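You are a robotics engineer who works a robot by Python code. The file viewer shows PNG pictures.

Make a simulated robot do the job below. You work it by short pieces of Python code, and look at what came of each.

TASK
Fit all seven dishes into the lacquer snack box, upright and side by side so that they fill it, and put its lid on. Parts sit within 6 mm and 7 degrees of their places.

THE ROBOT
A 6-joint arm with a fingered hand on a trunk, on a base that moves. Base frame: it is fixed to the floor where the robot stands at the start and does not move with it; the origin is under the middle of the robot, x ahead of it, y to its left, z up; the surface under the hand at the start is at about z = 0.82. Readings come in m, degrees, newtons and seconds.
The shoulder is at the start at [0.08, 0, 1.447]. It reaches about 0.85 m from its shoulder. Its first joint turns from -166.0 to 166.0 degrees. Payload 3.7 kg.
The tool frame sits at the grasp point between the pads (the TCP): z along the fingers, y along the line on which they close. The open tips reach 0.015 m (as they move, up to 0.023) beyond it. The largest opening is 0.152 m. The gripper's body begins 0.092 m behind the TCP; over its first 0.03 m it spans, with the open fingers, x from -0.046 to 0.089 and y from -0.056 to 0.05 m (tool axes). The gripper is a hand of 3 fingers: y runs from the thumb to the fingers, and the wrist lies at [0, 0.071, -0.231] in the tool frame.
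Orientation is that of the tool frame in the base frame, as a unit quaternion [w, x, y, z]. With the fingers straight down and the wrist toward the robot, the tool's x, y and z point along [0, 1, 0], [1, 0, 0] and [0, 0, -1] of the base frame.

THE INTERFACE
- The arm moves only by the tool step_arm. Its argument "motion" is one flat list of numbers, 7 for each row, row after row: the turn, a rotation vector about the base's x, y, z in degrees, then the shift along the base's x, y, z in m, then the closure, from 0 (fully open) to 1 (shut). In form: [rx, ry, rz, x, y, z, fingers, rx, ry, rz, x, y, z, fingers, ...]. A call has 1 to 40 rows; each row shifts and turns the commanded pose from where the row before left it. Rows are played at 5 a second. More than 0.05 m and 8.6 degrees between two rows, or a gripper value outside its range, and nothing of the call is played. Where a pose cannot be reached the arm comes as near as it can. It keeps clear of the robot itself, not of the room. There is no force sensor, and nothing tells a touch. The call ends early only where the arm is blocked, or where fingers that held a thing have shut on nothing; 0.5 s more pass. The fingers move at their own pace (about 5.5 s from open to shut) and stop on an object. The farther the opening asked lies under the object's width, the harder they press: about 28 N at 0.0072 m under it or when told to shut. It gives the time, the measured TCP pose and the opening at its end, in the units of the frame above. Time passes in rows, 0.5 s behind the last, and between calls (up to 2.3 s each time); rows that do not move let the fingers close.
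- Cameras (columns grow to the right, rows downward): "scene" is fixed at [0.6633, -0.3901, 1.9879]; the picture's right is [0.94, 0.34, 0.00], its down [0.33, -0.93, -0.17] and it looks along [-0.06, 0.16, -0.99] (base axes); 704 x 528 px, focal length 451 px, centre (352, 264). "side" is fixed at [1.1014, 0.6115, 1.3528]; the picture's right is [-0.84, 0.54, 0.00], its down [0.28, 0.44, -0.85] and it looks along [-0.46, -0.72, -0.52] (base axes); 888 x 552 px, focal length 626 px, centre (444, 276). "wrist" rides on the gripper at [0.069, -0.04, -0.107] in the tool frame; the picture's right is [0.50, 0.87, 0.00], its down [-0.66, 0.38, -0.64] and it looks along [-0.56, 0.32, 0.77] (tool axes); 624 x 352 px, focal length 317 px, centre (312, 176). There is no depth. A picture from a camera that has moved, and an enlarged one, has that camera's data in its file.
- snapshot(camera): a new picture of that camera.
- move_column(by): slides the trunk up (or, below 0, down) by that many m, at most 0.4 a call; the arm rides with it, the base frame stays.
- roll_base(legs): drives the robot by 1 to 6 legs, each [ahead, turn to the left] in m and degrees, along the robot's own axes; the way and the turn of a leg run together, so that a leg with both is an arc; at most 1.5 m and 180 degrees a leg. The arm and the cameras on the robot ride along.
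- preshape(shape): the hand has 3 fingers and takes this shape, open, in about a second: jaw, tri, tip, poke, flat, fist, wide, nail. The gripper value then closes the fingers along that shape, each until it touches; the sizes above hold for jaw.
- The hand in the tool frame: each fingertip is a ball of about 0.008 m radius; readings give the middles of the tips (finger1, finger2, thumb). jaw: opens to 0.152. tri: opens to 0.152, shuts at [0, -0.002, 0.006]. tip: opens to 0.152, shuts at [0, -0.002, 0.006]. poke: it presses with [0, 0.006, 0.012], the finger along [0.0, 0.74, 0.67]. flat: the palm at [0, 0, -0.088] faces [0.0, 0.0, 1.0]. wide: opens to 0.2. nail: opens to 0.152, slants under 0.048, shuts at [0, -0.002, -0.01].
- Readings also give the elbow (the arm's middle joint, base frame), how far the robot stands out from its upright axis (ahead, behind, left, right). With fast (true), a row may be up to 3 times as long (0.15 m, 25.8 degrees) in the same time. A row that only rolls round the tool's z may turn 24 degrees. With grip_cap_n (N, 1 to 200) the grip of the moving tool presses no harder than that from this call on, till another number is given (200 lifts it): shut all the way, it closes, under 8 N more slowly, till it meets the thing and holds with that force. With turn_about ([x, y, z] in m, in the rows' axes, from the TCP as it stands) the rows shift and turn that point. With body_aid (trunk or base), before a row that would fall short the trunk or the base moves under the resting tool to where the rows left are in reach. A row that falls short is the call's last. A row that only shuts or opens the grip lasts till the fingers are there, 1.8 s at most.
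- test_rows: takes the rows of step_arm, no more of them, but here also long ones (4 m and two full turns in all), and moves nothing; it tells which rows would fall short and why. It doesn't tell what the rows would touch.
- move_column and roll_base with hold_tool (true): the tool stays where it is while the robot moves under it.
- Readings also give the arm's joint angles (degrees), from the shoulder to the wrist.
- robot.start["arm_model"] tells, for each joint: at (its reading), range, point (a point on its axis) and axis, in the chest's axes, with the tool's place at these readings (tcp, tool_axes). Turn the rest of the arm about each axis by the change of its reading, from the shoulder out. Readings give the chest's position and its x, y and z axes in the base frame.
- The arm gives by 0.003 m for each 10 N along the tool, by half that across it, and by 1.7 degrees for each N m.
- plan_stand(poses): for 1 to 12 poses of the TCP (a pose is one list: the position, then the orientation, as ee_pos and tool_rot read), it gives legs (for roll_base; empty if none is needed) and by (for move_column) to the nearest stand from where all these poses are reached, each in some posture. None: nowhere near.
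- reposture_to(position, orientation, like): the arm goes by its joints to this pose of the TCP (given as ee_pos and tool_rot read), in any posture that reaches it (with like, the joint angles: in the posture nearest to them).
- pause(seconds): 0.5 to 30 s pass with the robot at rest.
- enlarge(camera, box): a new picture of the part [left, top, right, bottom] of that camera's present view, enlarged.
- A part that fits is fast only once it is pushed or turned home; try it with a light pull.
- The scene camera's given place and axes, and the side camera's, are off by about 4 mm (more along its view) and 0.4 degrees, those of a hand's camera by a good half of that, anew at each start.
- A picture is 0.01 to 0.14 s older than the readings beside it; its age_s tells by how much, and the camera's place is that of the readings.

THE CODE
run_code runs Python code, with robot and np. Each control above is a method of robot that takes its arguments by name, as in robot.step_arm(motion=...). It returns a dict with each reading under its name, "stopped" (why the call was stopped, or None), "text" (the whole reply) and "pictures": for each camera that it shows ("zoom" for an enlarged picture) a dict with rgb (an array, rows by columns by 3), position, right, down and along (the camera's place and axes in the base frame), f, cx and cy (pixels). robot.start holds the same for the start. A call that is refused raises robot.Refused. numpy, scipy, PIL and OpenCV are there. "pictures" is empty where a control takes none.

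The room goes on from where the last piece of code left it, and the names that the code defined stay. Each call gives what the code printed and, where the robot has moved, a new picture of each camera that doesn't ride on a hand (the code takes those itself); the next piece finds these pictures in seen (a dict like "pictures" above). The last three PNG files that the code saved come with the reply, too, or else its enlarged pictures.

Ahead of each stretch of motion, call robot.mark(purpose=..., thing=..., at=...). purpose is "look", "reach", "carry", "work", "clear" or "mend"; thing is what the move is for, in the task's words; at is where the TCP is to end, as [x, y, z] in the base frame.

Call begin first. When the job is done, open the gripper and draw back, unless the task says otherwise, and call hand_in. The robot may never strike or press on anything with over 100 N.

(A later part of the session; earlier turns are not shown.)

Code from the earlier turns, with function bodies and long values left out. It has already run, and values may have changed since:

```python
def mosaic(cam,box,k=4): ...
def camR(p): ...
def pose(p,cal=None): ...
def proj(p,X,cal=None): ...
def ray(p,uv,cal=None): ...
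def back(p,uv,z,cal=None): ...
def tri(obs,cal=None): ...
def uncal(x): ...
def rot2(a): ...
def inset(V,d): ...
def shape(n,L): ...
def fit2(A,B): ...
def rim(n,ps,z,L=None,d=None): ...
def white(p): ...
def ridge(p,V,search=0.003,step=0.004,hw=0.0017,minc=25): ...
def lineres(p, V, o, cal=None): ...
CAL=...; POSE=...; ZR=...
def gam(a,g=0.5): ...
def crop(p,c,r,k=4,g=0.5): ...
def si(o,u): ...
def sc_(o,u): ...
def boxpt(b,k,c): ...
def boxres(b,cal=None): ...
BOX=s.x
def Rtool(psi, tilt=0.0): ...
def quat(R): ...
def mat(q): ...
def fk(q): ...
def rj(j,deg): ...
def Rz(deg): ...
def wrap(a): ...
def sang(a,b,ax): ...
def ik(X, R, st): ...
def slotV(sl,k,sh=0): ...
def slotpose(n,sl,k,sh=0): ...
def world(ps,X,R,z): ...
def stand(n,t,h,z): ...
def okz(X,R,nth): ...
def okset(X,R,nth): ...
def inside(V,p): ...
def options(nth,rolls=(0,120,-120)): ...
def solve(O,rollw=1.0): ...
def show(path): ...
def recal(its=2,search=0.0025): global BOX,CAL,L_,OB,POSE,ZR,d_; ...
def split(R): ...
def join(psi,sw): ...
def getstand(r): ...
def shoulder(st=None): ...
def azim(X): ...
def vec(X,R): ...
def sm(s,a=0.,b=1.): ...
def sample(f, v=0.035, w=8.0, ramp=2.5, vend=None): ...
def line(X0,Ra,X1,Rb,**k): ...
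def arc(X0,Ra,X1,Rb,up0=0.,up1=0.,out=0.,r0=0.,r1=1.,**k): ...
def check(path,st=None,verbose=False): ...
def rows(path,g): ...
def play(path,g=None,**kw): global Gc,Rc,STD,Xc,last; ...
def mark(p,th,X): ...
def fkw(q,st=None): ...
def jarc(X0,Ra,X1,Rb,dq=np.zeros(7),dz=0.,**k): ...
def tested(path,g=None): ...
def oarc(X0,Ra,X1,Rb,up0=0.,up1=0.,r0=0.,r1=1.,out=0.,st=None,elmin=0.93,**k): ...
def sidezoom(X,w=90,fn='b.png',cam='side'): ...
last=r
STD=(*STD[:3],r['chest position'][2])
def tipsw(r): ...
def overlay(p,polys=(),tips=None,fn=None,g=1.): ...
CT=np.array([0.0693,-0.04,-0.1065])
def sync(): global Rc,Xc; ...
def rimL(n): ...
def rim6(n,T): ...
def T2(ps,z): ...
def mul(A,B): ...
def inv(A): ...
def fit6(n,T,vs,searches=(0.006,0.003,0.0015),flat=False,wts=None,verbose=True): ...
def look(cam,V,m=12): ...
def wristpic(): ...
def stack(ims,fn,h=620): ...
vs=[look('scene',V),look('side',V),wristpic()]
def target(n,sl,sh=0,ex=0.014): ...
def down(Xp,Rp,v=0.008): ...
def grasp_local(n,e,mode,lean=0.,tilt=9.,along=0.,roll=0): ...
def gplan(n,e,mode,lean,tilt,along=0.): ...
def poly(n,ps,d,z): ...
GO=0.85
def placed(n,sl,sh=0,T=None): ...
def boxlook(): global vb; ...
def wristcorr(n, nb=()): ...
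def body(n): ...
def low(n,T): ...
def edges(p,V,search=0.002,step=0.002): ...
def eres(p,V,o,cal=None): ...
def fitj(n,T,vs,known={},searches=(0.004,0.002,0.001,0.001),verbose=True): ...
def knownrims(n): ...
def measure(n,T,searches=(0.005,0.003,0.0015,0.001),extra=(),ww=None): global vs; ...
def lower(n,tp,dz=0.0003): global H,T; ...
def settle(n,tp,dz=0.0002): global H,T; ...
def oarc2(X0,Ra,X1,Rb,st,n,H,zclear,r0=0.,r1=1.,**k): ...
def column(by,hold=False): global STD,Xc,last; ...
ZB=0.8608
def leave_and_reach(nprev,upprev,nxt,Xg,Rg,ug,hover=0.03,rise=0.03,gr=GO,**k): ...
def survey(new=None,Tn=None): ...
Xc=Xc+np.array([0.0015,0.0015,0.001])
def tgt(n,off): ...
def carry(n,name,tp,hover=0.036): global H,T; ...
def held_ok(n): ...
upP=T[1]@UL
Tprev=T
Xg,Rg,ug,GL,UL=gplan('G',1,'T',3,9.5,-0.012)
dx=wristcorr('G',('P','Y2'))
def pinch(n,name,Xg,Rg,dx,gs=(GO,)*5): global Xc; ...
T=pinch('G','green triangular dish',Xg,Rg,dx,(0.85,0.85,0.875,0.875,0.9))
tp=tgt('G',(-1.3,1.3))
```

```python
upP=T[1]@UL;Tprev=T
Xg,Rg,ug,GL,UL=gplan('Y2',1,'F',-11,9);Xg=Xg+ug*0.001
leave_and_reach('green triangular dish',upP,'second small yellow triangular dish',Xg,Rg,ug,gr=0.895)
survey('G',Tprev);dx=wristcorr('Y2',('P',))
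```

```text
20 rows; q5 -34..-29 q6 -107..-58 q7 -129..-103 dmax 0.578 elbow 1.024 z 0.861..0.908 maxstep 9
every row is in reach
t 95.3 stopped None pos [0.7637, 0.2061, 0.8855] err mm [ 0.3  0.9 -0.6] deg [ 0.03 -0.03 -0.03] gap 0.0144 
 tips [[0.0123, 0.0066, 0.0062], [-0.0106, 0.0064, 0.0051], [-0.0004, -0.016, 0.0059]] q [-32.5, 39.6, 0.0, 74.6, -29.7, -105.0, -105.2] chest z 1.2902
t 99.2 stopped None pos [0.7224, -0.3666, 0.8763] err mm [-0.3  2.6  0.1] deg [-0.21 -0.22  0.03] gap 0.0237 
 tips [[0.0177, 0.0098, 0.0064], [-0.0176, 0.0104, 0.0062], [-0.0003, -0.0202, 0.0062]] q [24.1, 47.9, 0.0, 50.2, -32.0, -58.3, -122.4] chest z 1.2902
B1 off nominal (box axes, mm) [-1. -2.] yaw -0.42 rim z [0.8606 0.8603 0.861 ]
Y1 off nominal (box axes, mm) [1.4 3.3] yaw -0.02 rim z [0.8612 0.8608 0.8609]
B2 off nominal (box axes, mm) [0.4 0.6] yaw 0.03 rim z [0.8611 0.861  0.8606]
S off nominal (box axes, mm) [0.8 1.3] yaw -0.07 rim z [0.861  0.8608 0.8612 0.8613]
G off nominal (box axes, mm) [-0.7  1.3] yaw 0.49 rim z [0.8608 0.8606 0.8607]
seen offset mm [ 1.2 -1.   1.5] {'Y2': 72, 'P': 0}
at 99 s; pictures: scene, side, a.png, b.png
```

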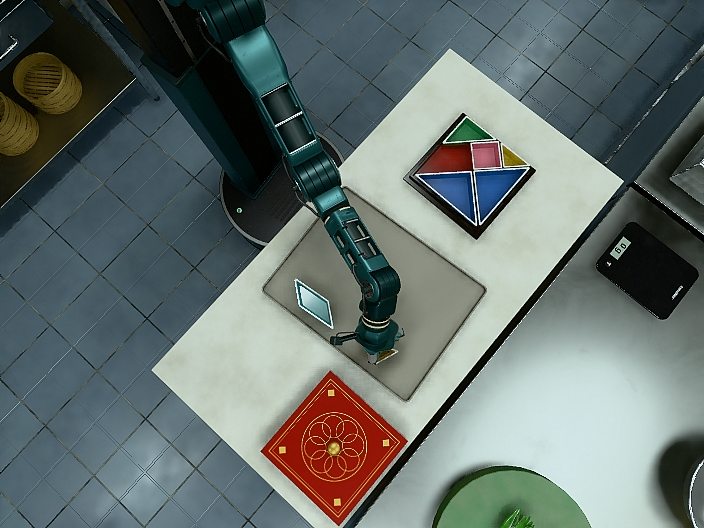

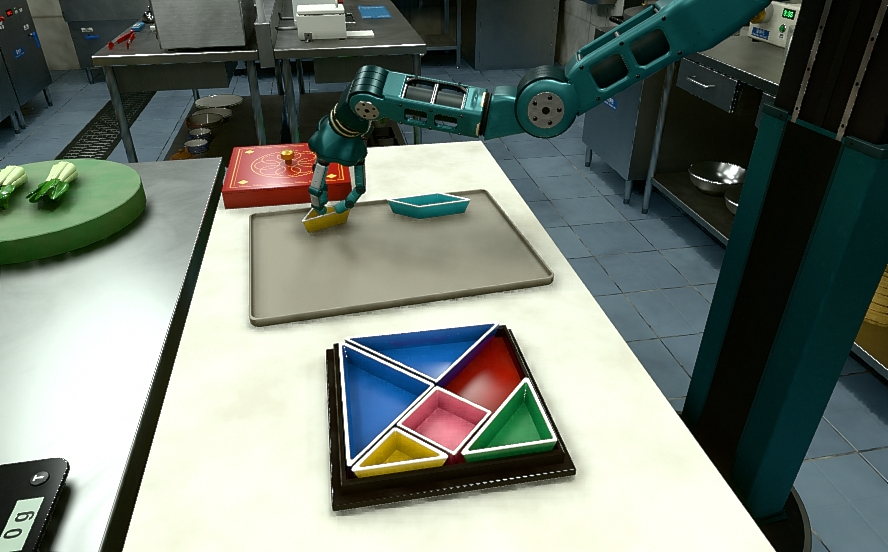

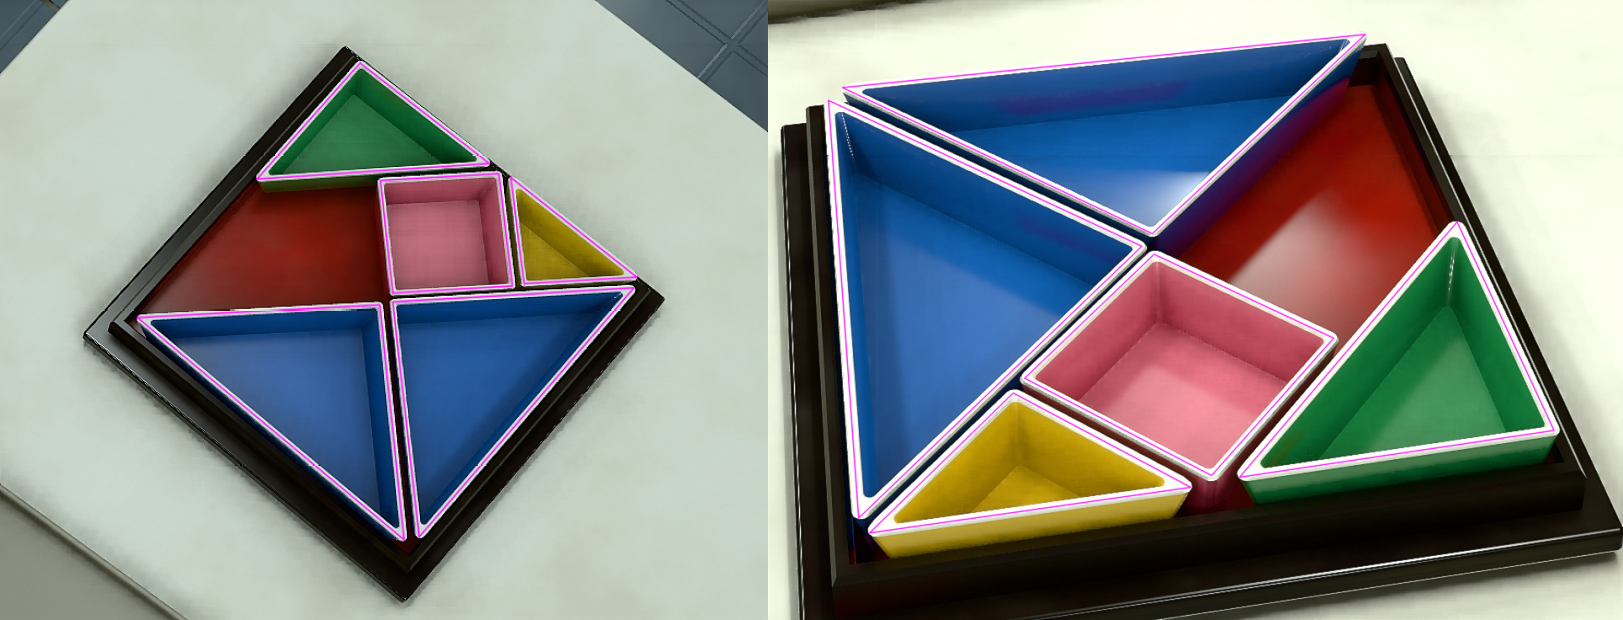

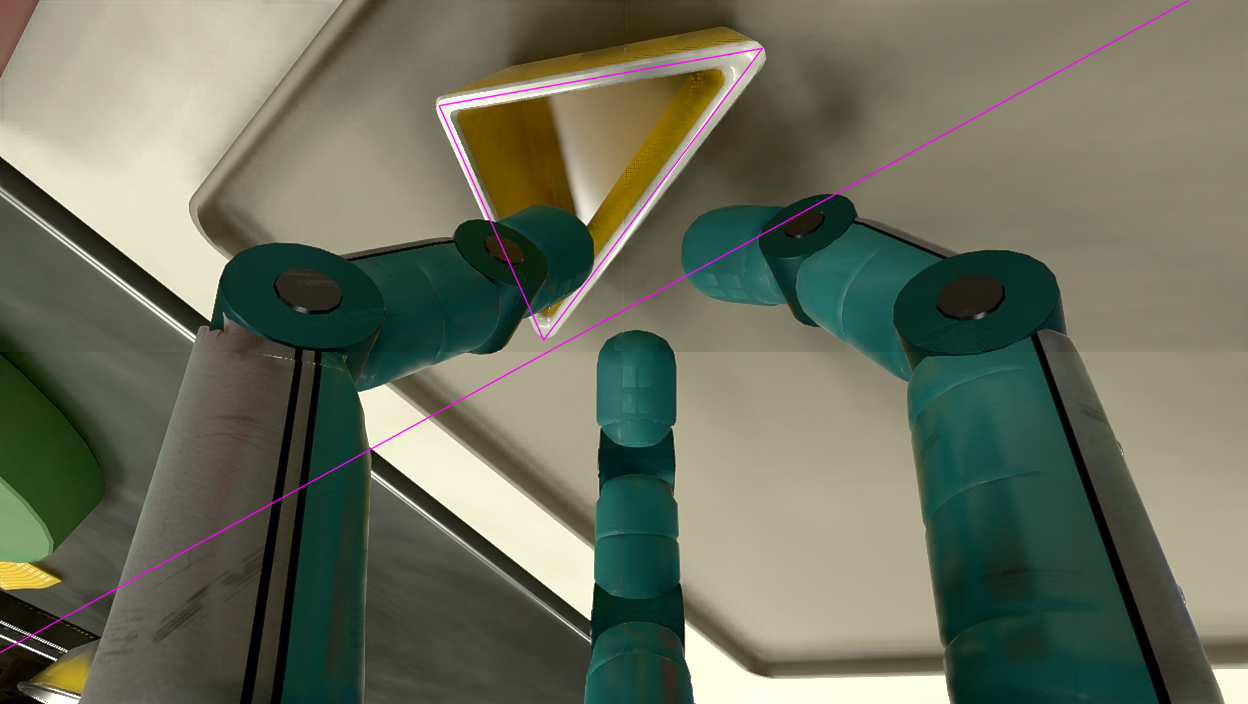

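```python
T=pinch('Y2','second small yellow triangular dish',Xg,Rg,dx*0.8)
tp=tgt('Y2',(0.9,0.5))
if held_ok('Y2'): carry('Y2','second small yellow triangular dish',tp,hover=0.037)
```

```text
t 102.5 stopped None pos [0.7246, -0.373, 0.848] err mm [1.8 0.4 1.5] deg [-0.21 -0.22  0.03] gap 0.0062 
 tips [[0.0062, 0.0027, 0.0042], [-0.0048, 0.003, 0.0051], [-0.0003, -0.0118, 0.0064]] q [24.4, 50.3, 0.0, 38.8, -35.4, -50.6, -116.6] chest z 1.2902
was [ 0.7246 -0.3926] -177.67332370712722
Y2 [ 0.7233 -0.3939  0.8515] yaw -178.79 tilt x 1.00 y 0.00 [('scene', [51, 6, 1], 0.09), ('side', [44, 31, 14], 0.08), ('wrist', [14, 71, 47], 0.03)] 
 known [] dw [ 0.8  0.1 -0.7  0.1  0.4 -1.1]
22 rows; q5 -35..-16 q6 -84..-52 q7 -150..-118 dmax 0.590 elbow 0.981 z 0.852..0.919 maxstep 10
low [0.829 0.841 0.859 0.868 0.877 0.883 0.886 0.889 0.891 0.893 0.894 0.895 0.896 0.896 0.896 0.895 0.894 0.892 0.89  0.886 0.879 0.871]
every row is in reach
t 107.4 stopped None pos [0.7578, 0.155, 0.8935] err mm [2.5 0.1 1. ] deg [ 0.06 -0.03  0.22] gap 0.0067 
 tips [[0.0062, 0.0027, 0.0042], [-0.0048, 0.003, 0.0051], [-0.0004, -0.0123, 0.005]] q [-26.1, 20.1, 0.0, 105.4, -15.6, -76.6, -149.5] chest z 1.2902
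Y2 [0.7744 0.1453 0.8979] yaw -111.76 tilt x 0.01 y 0.71 [('scene', [0, 1, 40], 0.08), ('side', [45, 79, 16], 0.06), ('wrist', [19, 79, 52], 0.03)] 
 known [(39, 0.04), (59, 0.21), (79, 0.07), (44, 0.19), (41, 0.04)] dw [ 0.3 -0.2 -0.6 -1.  -0.2 -0.9]
target [0.7743 0.1473] -112.09521733060643
at 107 s; pictures: scene, side, a.png, b.png
```

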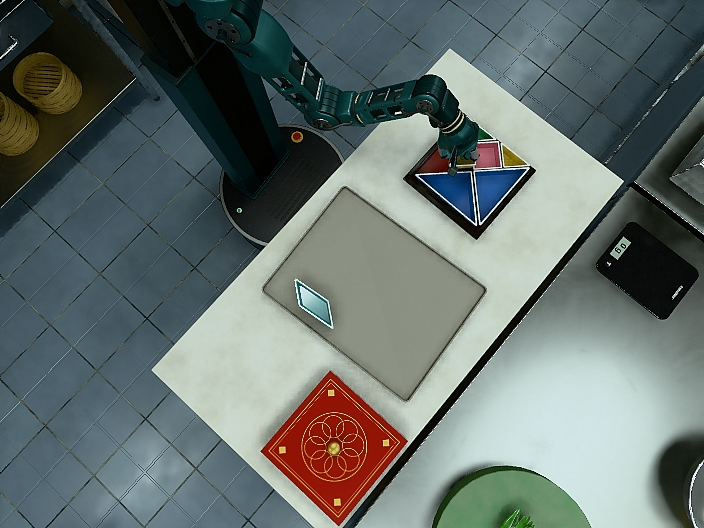

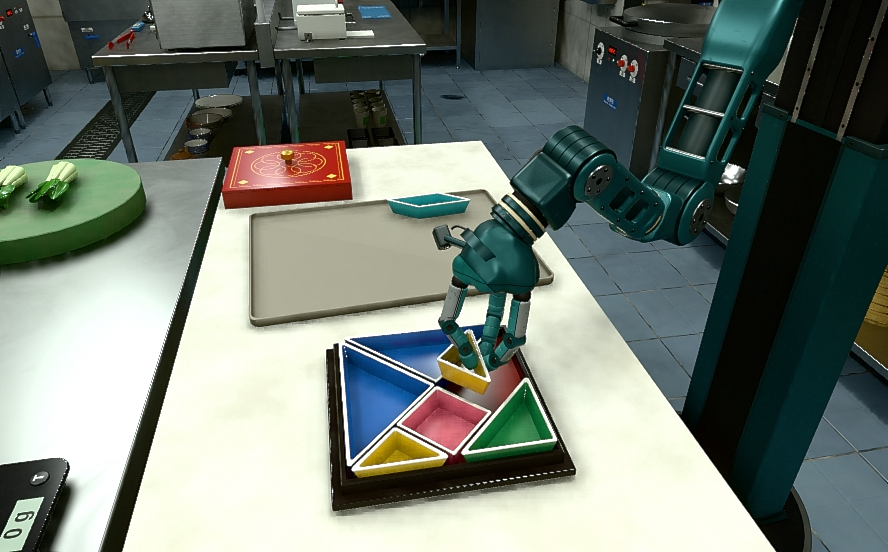

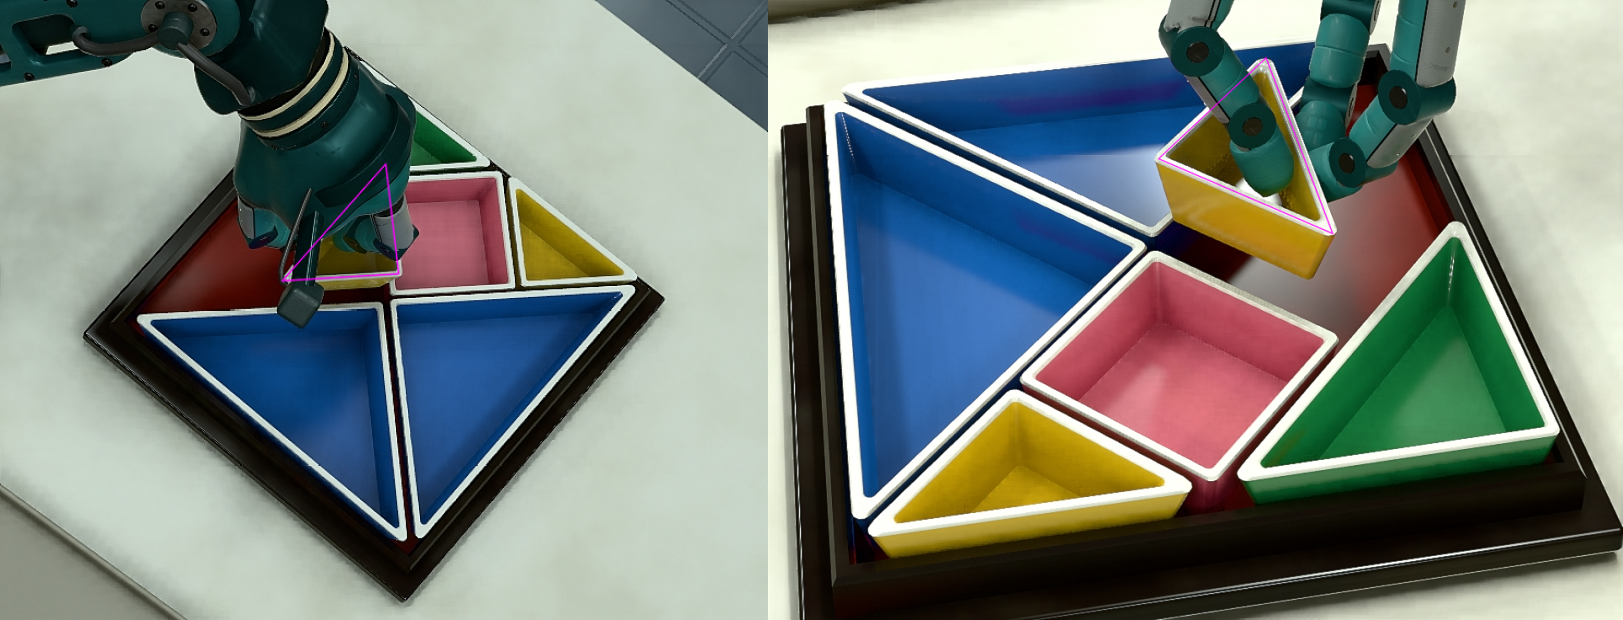

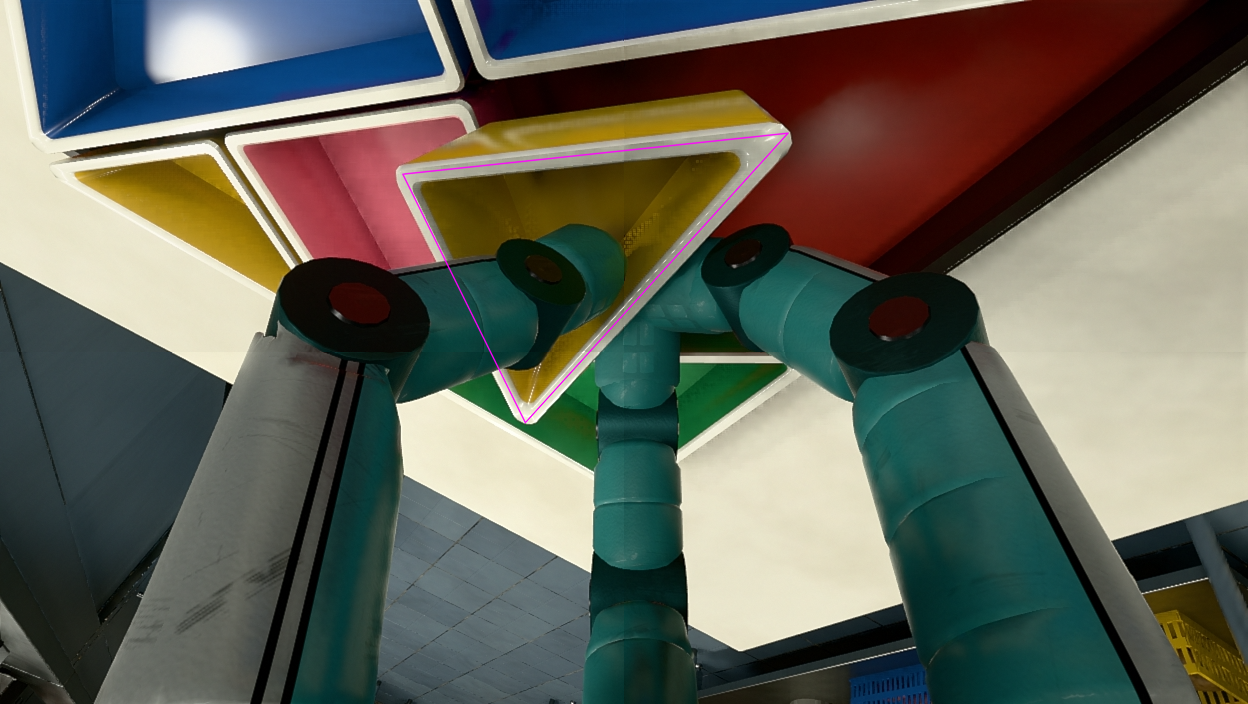

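```python
lower('Y2',tp,dz=0.0)
for lean in (0,):
    g=gplan('P',3,'F',lean,9.5);Xp,Rp=mul(T2(target('P','P',2),ZB),g[3])
    print(lean,rot2(-BOX[2])@(Xp[:2]-BOX[:2]),[(None if q is None else np.round(q[4:]).tolist(),round(d,3),None if q is None else round(el[2],3)) for q,d,el in (ik(g[0],g[1],STD),ik(Xp,Rp,STD),ik(Xp+[0,0,.04],Rp,STD))])
Tt=inv(T);print('tips in dish frame',tipsw(last)@Tt[1].T+Tt[0])
```

```text
7 rows; q5 -18..-16 q6 -76..-69 q7 -149..-146 dmax 0.442 elbow 0.974 z 0.855..0.891 maxstep 2
t 109.3 stopped None pos [0.7574, 0.158, 0.8569] err mm [2.  1.  1.8] deg [-0.21  0.05 -0.19] gap 0.0068 
 tips [[0.0062, 0.0027, 0.0042], [-0.0048, 0.003, 0.0051], [-0.0004, -0.0123, 0.005]] q [-27.1, 17.3, 0.0, 100.6, -17.7, -69.3, -146.0] chest z 1.2902
Y2 [0.7745 0.1492 0.8609] yaw -112.30 tilt x -0.10 y -0.07 [('scene', [0, 1, 42], 0.17), ('side', [46, 80, 17], 0.07), ('wrist', [19, 79, 52], 0.03)] 
 known [(58, 0.05), (48, 0.06), (58, 0.07), (72, 0.2), (57, 0.06)] dw [-0.1 -1.  -0.8  1.8 -0.8 -2.2]
off target (box axes, mm) [-0.6  1.9] yaw -0.2 rim over seat [ 0.1 -0.   0.1]
0 [-0.1119 -0.0279] [([-42.0, -86.0, -126.0], np.float64(0.479), np.float64(0.99)), ([-29.0, -81.0, -147.0], np.float64(0.411), np.float64(0.964)), ([-29.0, -88.0, -151.0], np.float64(0.391), np.float64(0.97))]
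tips in dish frame [[ 0.0037 -0.0208 -0.0097]
 [-0.0073 -0.0214 -0.0085]
 [-0.0032 -0.0062 -0.0064]]
at 109 s; pictures: scene, side, a.png, b.png
```

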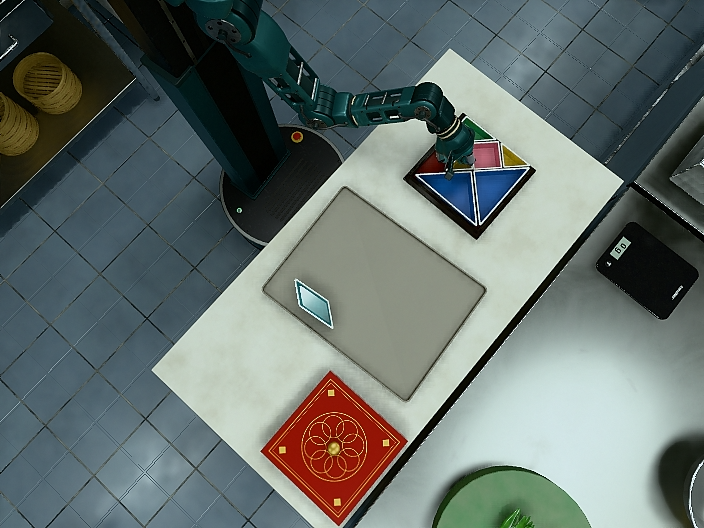

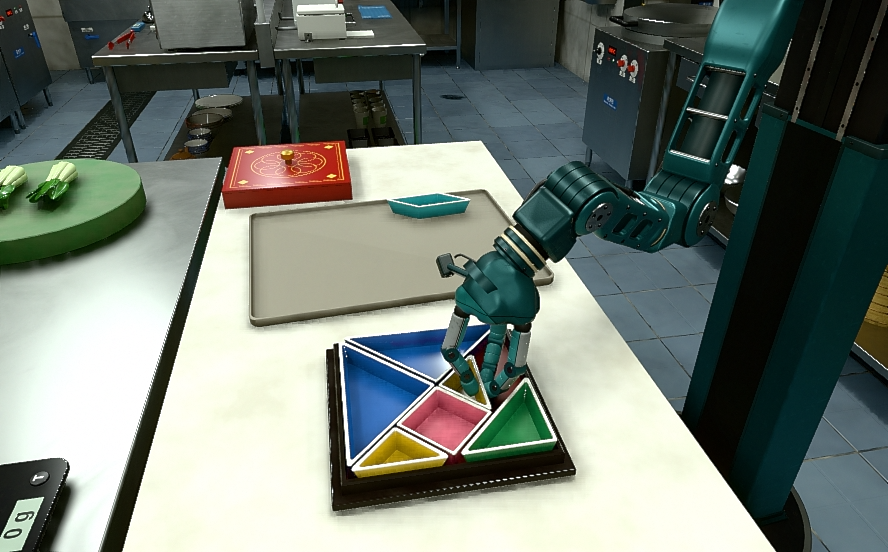

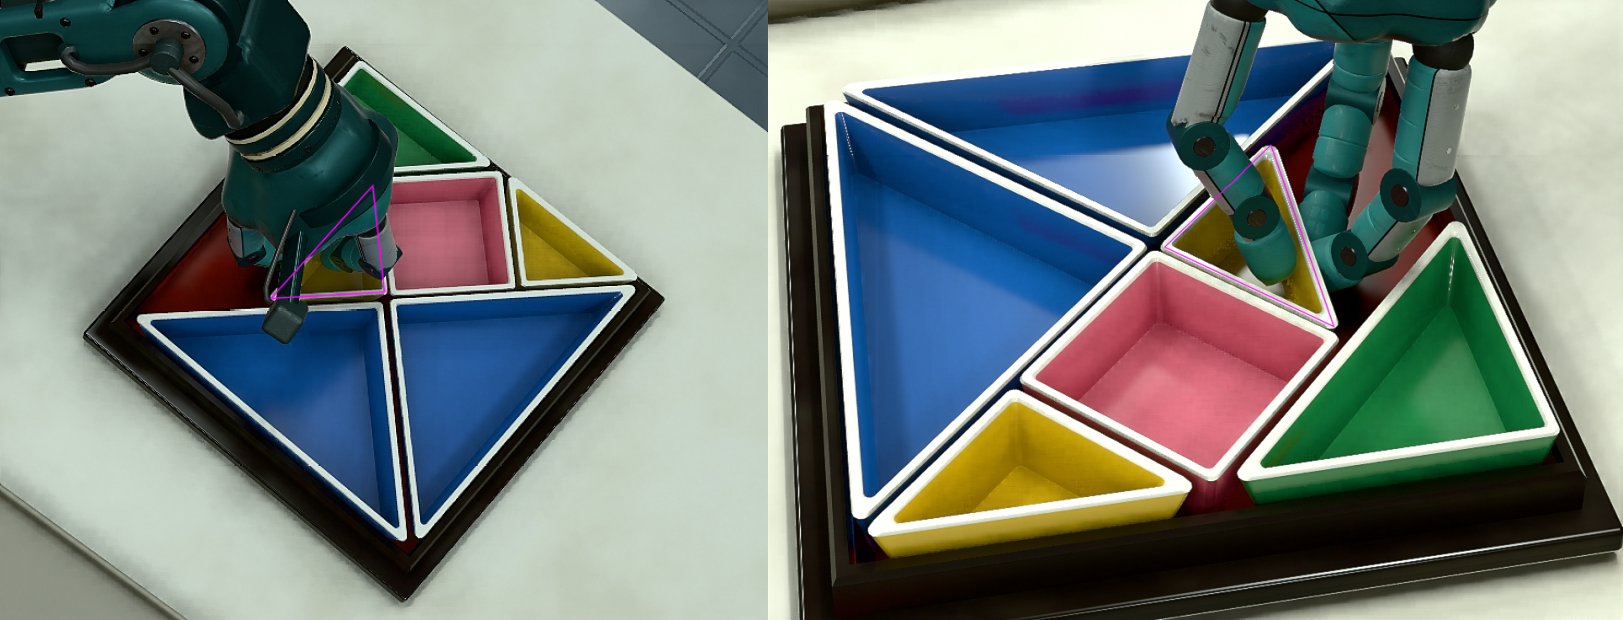

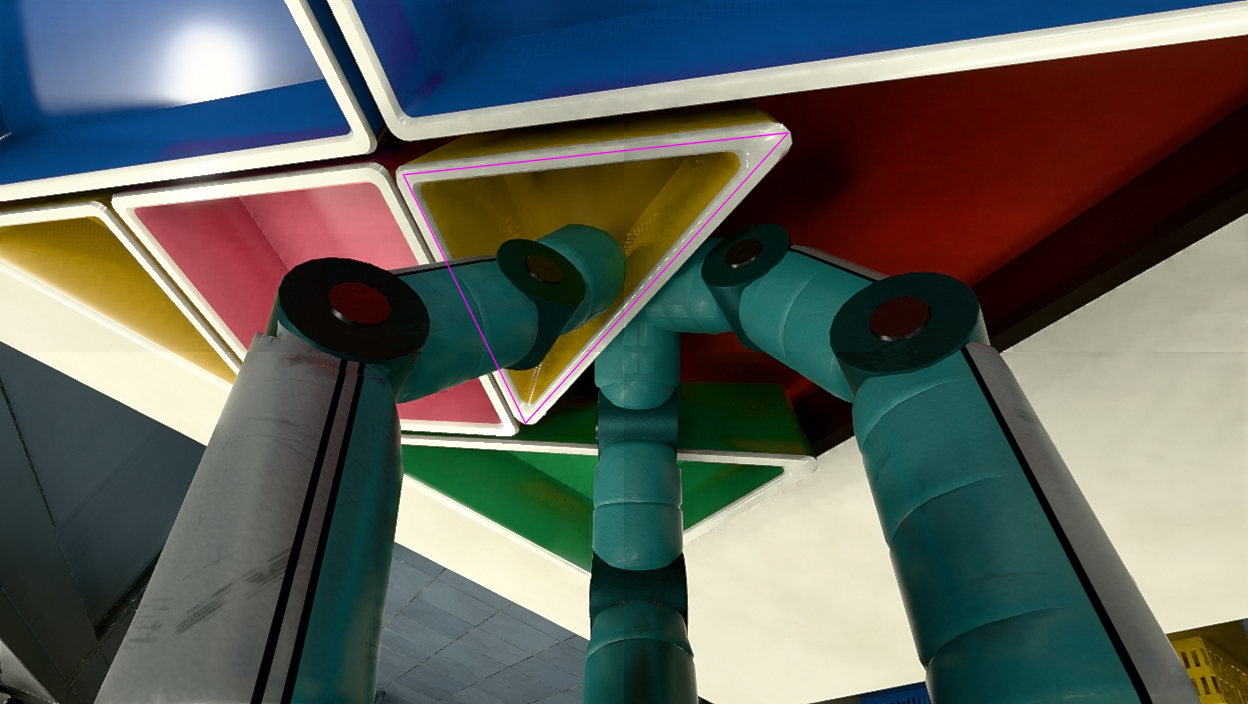

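```python
upP=T[1]@UL;Tprev=T
Xg,Rg,ug,GL,UL=gplan('P',3,'F',0,9.5);Xg=Xg+ug*0.004
leave_and_reach('second small yellow triangular dish',upP,'teal parallelogram dish',Xg,Rg,ug,gr=0.895,hover=0.027)
survey('Y2',Tprev);dx=wristcorr('P')
```

```text
22 rows; q5 -42..-17 q6 -99..-70 q7 -148..-130 dmax 0.463 elbow 0.972 z 0.860..0.907 maxstep 4
every row is in reach
t 111.1 stopped None pos [0.7535, 0.1579, 0.8865] err mm [ 2.  -0.7  1.7] deg [-0.16 -0.06 -0.03] gap 0.0157 
 tips [[0.0138, 0.0085, 0.0059], [-0.0134, 0.0085, 0.0062], [0.0001, -0.0161, 0.0065]] q [-27.1, 18.6, 0.0, 105.7, -17.1, -75.2, -148.0] chest z 1.2902
t 115.4 stopped None pos [0.5427, -0.3023, 0.881] err mm [ 0.9 -0.4  4.7] deg [0.03 0.06 0.24] gap 0.0233 
 tips [[0.0174, 0.0096, 0.0062], [-0.0169, 0.0096, 0.0061], [0.0002, -0.0198, 0.0056]] q [26.4, 25.0, 0.0, 95.2, -42.1, -91.0, -130.5] chest z 1.2902
B1 off nominal (box axes, mm) [-1. -2.] yaw -0.45 rim z [0.861  0.8604 0.8609]
Y1 off nominal (box axes, mm) [1.4 3.3] yaw -0.01 rim z [0.8612 0.8608 0.8609]
B2 off nominal (box axes, mm) [0.4 0.6] yaw 0.03 rim z [0.8611 0.861  0.8606]
S off nominal (box axes, mm) [0.8 1.4] yaw -0.07 rim z [0.861  0.8609 0.8612 0.8613]
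G off nominal (box axes, mm) [-0.7  1.3] yaw 0.48 rim z [0.8608 0.8607 0.8607]
Y2 off nominal (box axes, mm) [1.1 2.9] yaw -0.20 rim z [0.8614 0.8614 0.8605]
seen offset mm [ 0.9  0.6 -3.6] {'P': 64}
at 115 s; pictures: scene, side, a.png, b.png
```

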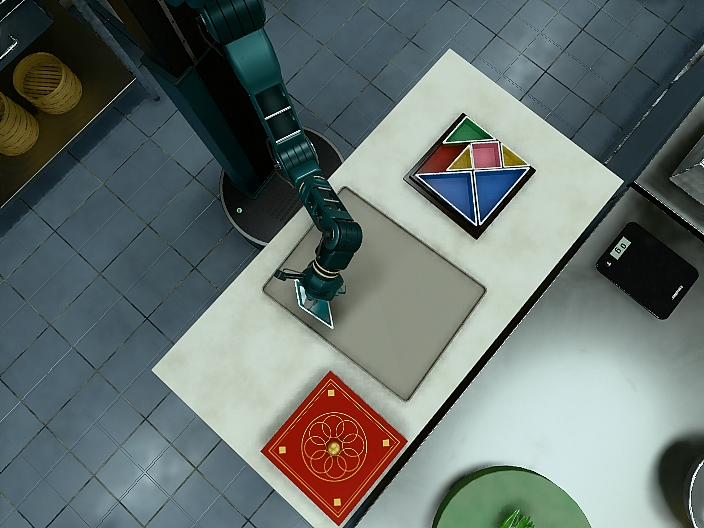

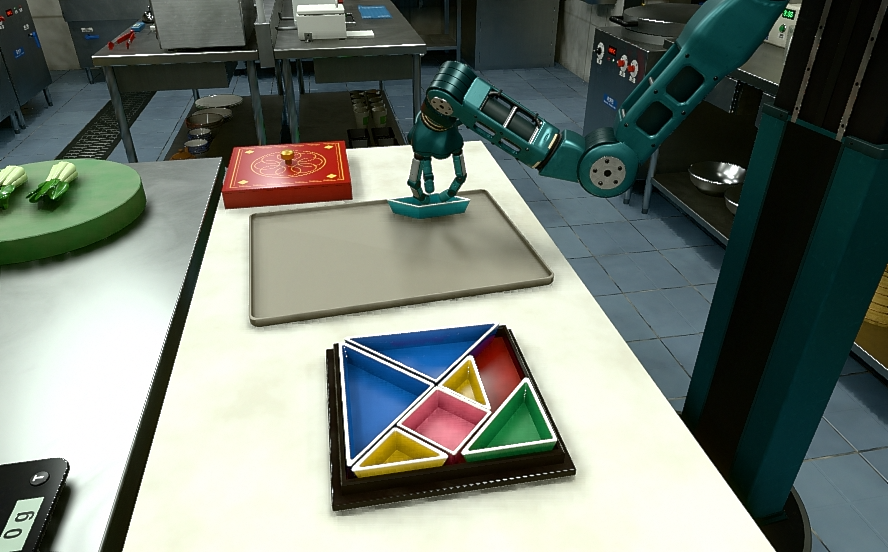

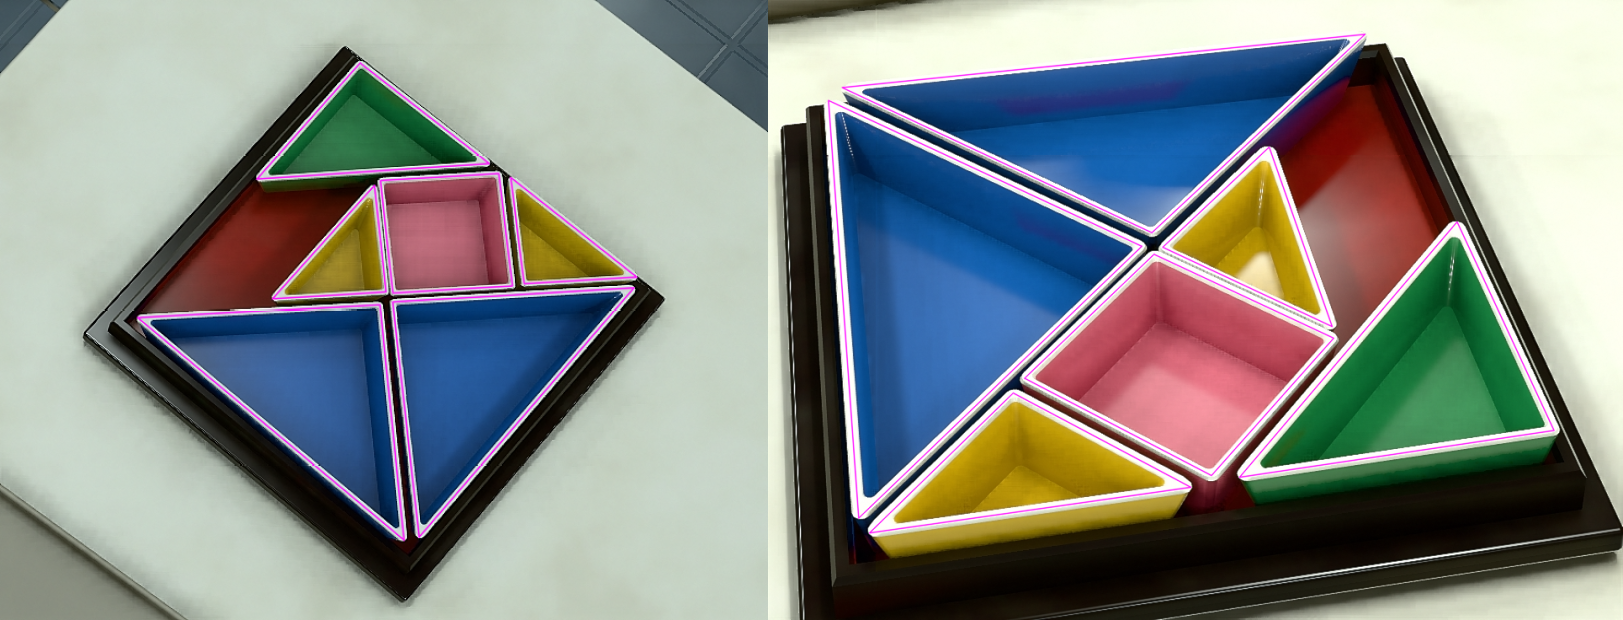

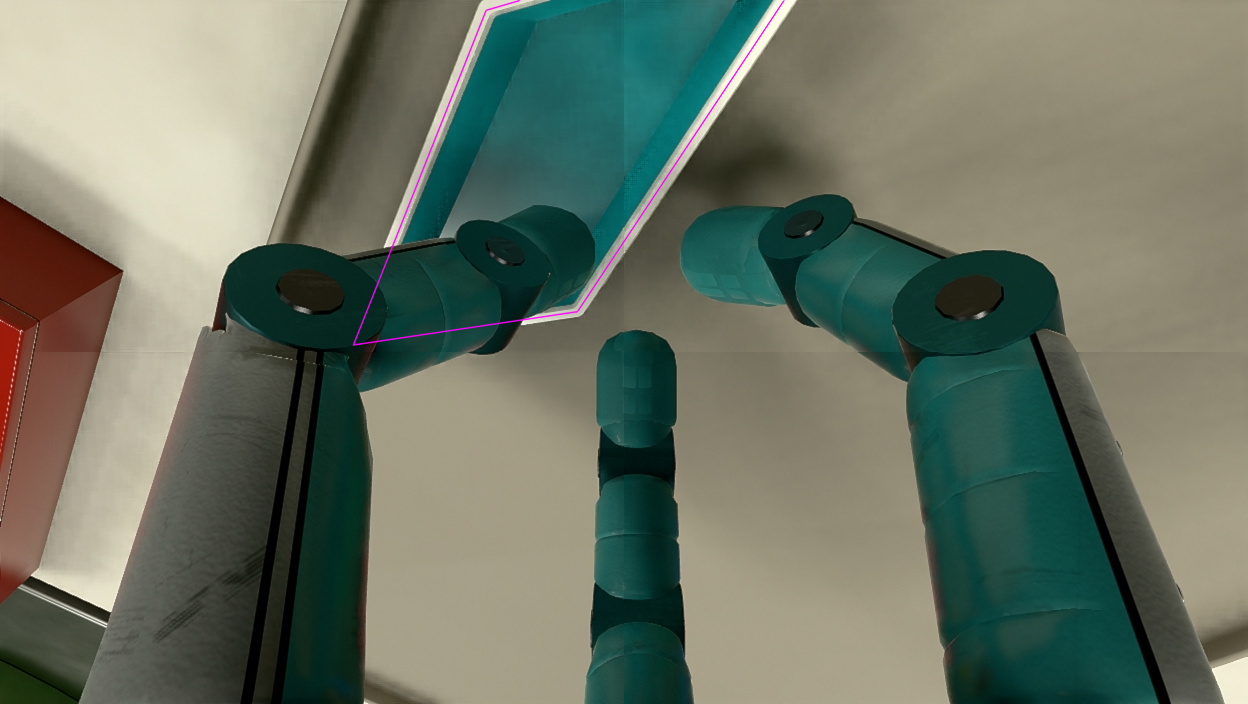

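```python
def tips_in_dish(n,T):
    T_,dw=fitj(n,T,vs,knownrims(n),(0.0015,0.001),verbose=False)
    v=vs[2];Ra,ta=pose(v);Rb,tb=pose(v,dict(CAL,wrist=CAL['wrist']+dw))
    Rt=mat(last['tool_rot']);W=v['position']-Rt@CT+np.array(last['fingertips'])@Rt.T
    W=(W-ta)@Ra@Rb.T+tb;Ti=inv(T_);return W@Ti[1].T+Ti[0]
T=pinch('P','teal parallelogram dish',Xg,Rg,dx*np.array([.6,.6,1]))
td=tips_in_dish('P',T);print(td)
tp=tgt('P',(-0.4,0.2))
dep=-(td[:2,2].mean()+td[2,2])/2;print('depth',dep)
if held_ok('P') and dep>0.0035: carry('P','teal parallelogram dish',tp,hover=0.037);print(tips_in_dish('P',T))
```

```text
t 118.3 stopped None pos [0.5443, -0.3037, 0.8465] err mm [ 3.4  1.8 -3. ] deg [0.04 0.18 0.35] gap 0.0062 
 tips [[0.0053, 0.0023, 0.0047], [-0.0055, 0.0029, 0.005], [-0.0003, -0.0127, 0.005]] q [26.4, 23.4, 0.0, 90.2, -42.2, -86.0, -126.2] chest z 1.2902
was [ 0.5335 -0.3335] -14.769914676328915
P [ 0.5345 -0.3318  0.8513] yaw -14.49 tilt x 0.88 y -0.42 [('scene', [52, 86, 54], 0.1), ('side', [27, 19, 52, 42], 0.06), ('wrist', [10, 37, 34, 78], 0.05)] 
 known [] dw [-0.8  0.1 -2.2  2.1 -0.  -0.4]
[[-0.0035  0.0302 -0.0117]
 [ 0.0073  0.0307 -0.0122]
 [ 0.0022  0.0154 -0.0093]]
depth 0.010598446497766562
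22 rows; q5 -42..-30 q6 -101..-87 q7 -151..-127 dmax 0.474 elbow 0.967 z 0.855..0.922 maxstep 5
low [0.829 0.841 0.859 0.868 0.877 0.882 0.886 0.888 0.891 0.892 0.893 0.894 0.895 0.895 0.895 0.894 0.893 0.892 0.89  0.886 0.879 0.871]
every row is in reach
t 123.3 stopped None pos [0.6999, 0.1514, 0.8919] err mm [ 4.8  2.4 -3.7] deg [ 0.05  0.07 -0.16] gap 0.0062 
 tips [[0.0053, 0.0023, 0.0047], [-0.0055, 0.0029, 0.005], [-0.0003, -0.0127, 0.005]] q [-34.1, 15.5, 0.0, 113.4, -29.9, -86.7, -149.8] chest z 1.2902
P [0.7242 0.1378 0.8971] yaw 67.55 tilt x 0.67 y 0.71 [('scene', [54, 86, 34, 57], 0.13), ('side', [10, 70, 54, 49], 0.08), ('wrist', [9, 37, 36, 75], 0.08)] 
 known [(30, 0.12), (32, 0.07), (37, 0.07), (78, 0.14), (34, 0.11), (36, 0.11)] dw [ 0.1 -1.9 -0.3  0.3  1.4 -0.3]
target [0.7203 0.1392] 67.9047826693936
[[-0.0045  0.0299 -0.0105]
 [ 0.0063  0.0304 -0.011 ]
 [ 0.0011  0.0151 -0.0079]]
at 123 s; pictures: scene, side, a.png, b.png
```

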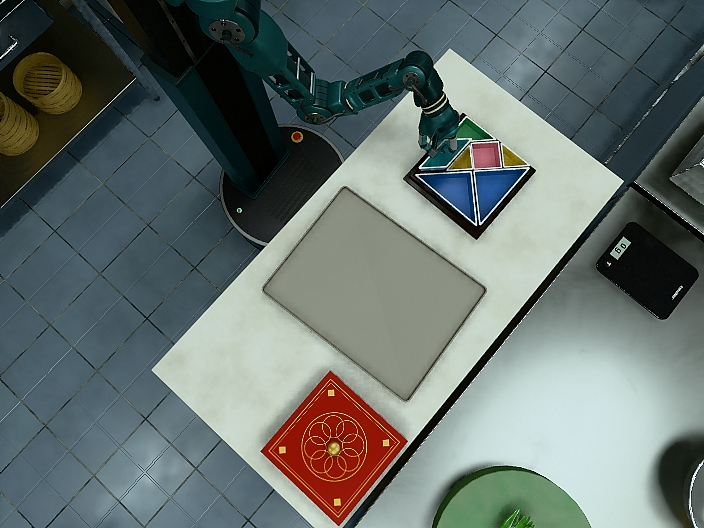

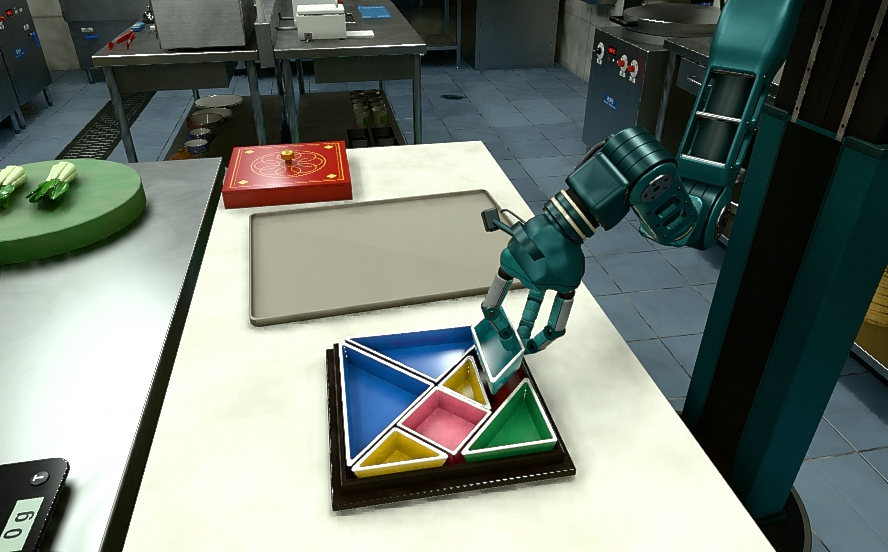

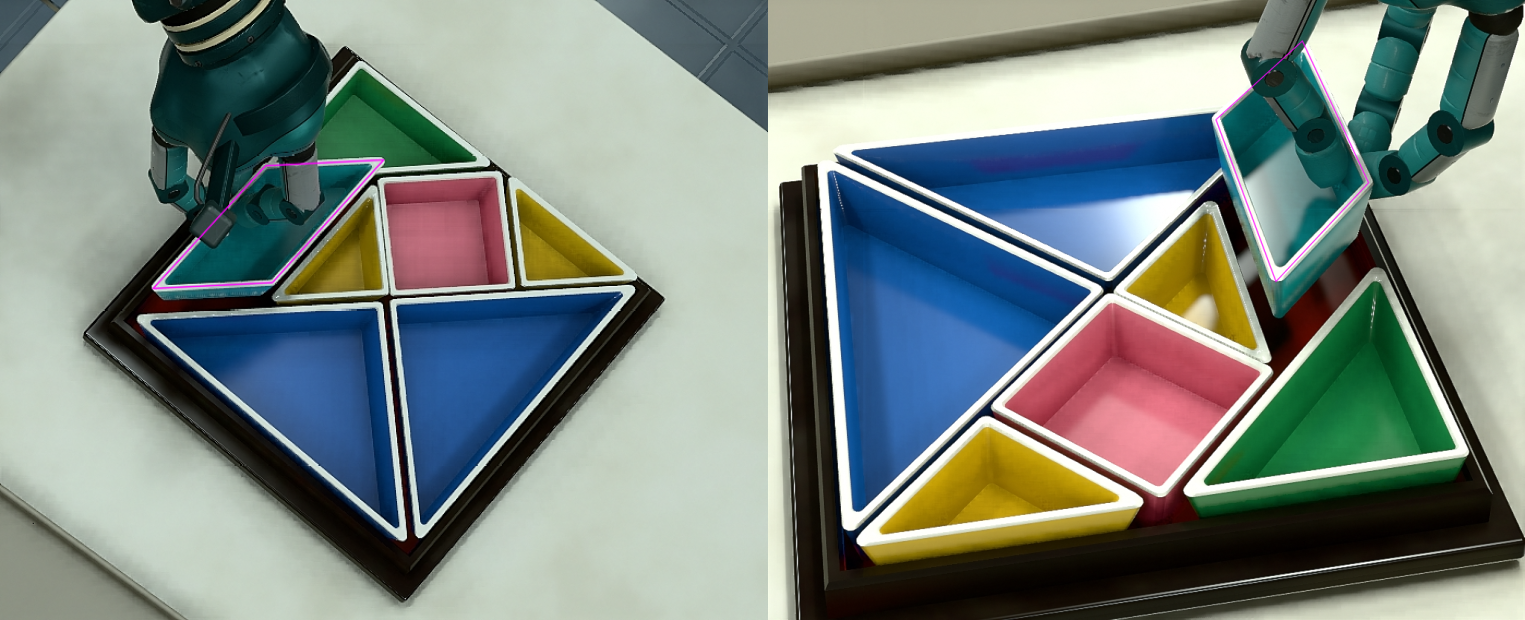

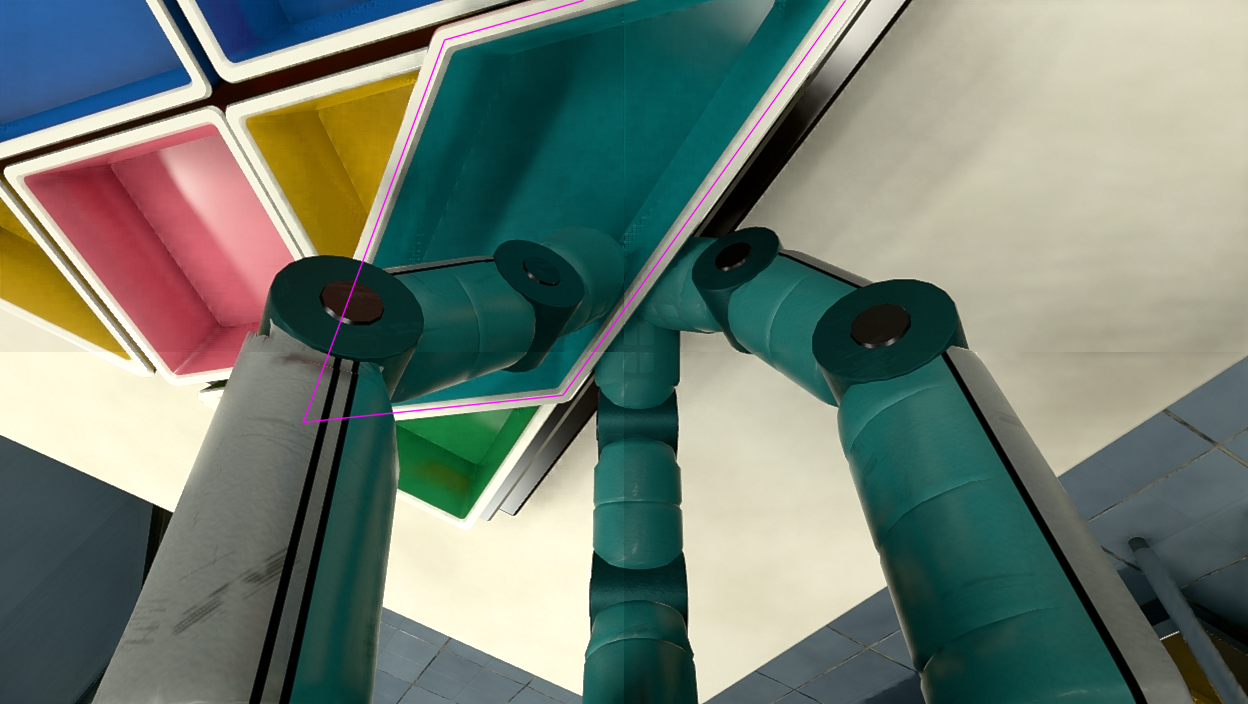

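```python
lower('P',tp,dz=0.0092)
td=tips_in_dish('P',T);W=td@T[1].T+T[0];print('tips, box axes',np.round((W[:,:2]-BOX[:2])@rot2(BOX[2])*1000,1),'over wall top',np.round((W[:,2]-BOX[7])*1000,1))
sidezoom(W[0],55,'c.png');
```

```text
6 rows; q5 -31..-30 q6 -87..-82 q7 -150..-147 dmax 0.401 elbow 0.964 z 0.868..0.895 maxstep 1
t 124.9 stopped None pos [0.6919, 0.1502, 0.8664] err mm [ 0.7 -0.  -1.5] deg [0.19 0.07 0.04] gap 0.0062 
 tips [[0.0053, 0.0023, 0.0047], [-0.0055, 0.0029, 0.005], [-0.0003, -0.0127, 0.005]] q [-34.7, 12.0, 0.0, 111.5, -31.0, -81.6, -147.2] chest z 1.2902
P [0.7182 0.1375 0.871 ] yaw 68.05 tilt x -0.14 y 0.00 [('scene', [54, 86, 26, 60], 0.16), ('side', [21, 85, 54, 49], 0.08), ('wrist', [9, 41, 35, 71], 0.08)] 
 known [(34, 0.13), (6, 0.07), (16, 0.09), (47, 0.12), (63, 0.06), (57, 0.15)] dw [ 0.4 -0.2 -1.7  2.7  0.6 -3.5]
off target (box axes, mm) [-1.3 -2.4] yaw 0.15 rim over seat [10.3 10.2 10.  10.1]
tips, box axes [[-114.1  -34.1]
 [-114.7  -23.3]
 [ -99.4  -28.4]] over wall top [10.7 10.2 13.4]
at 125 s; pictures: scene, side, a.png, b.png, c.png
```

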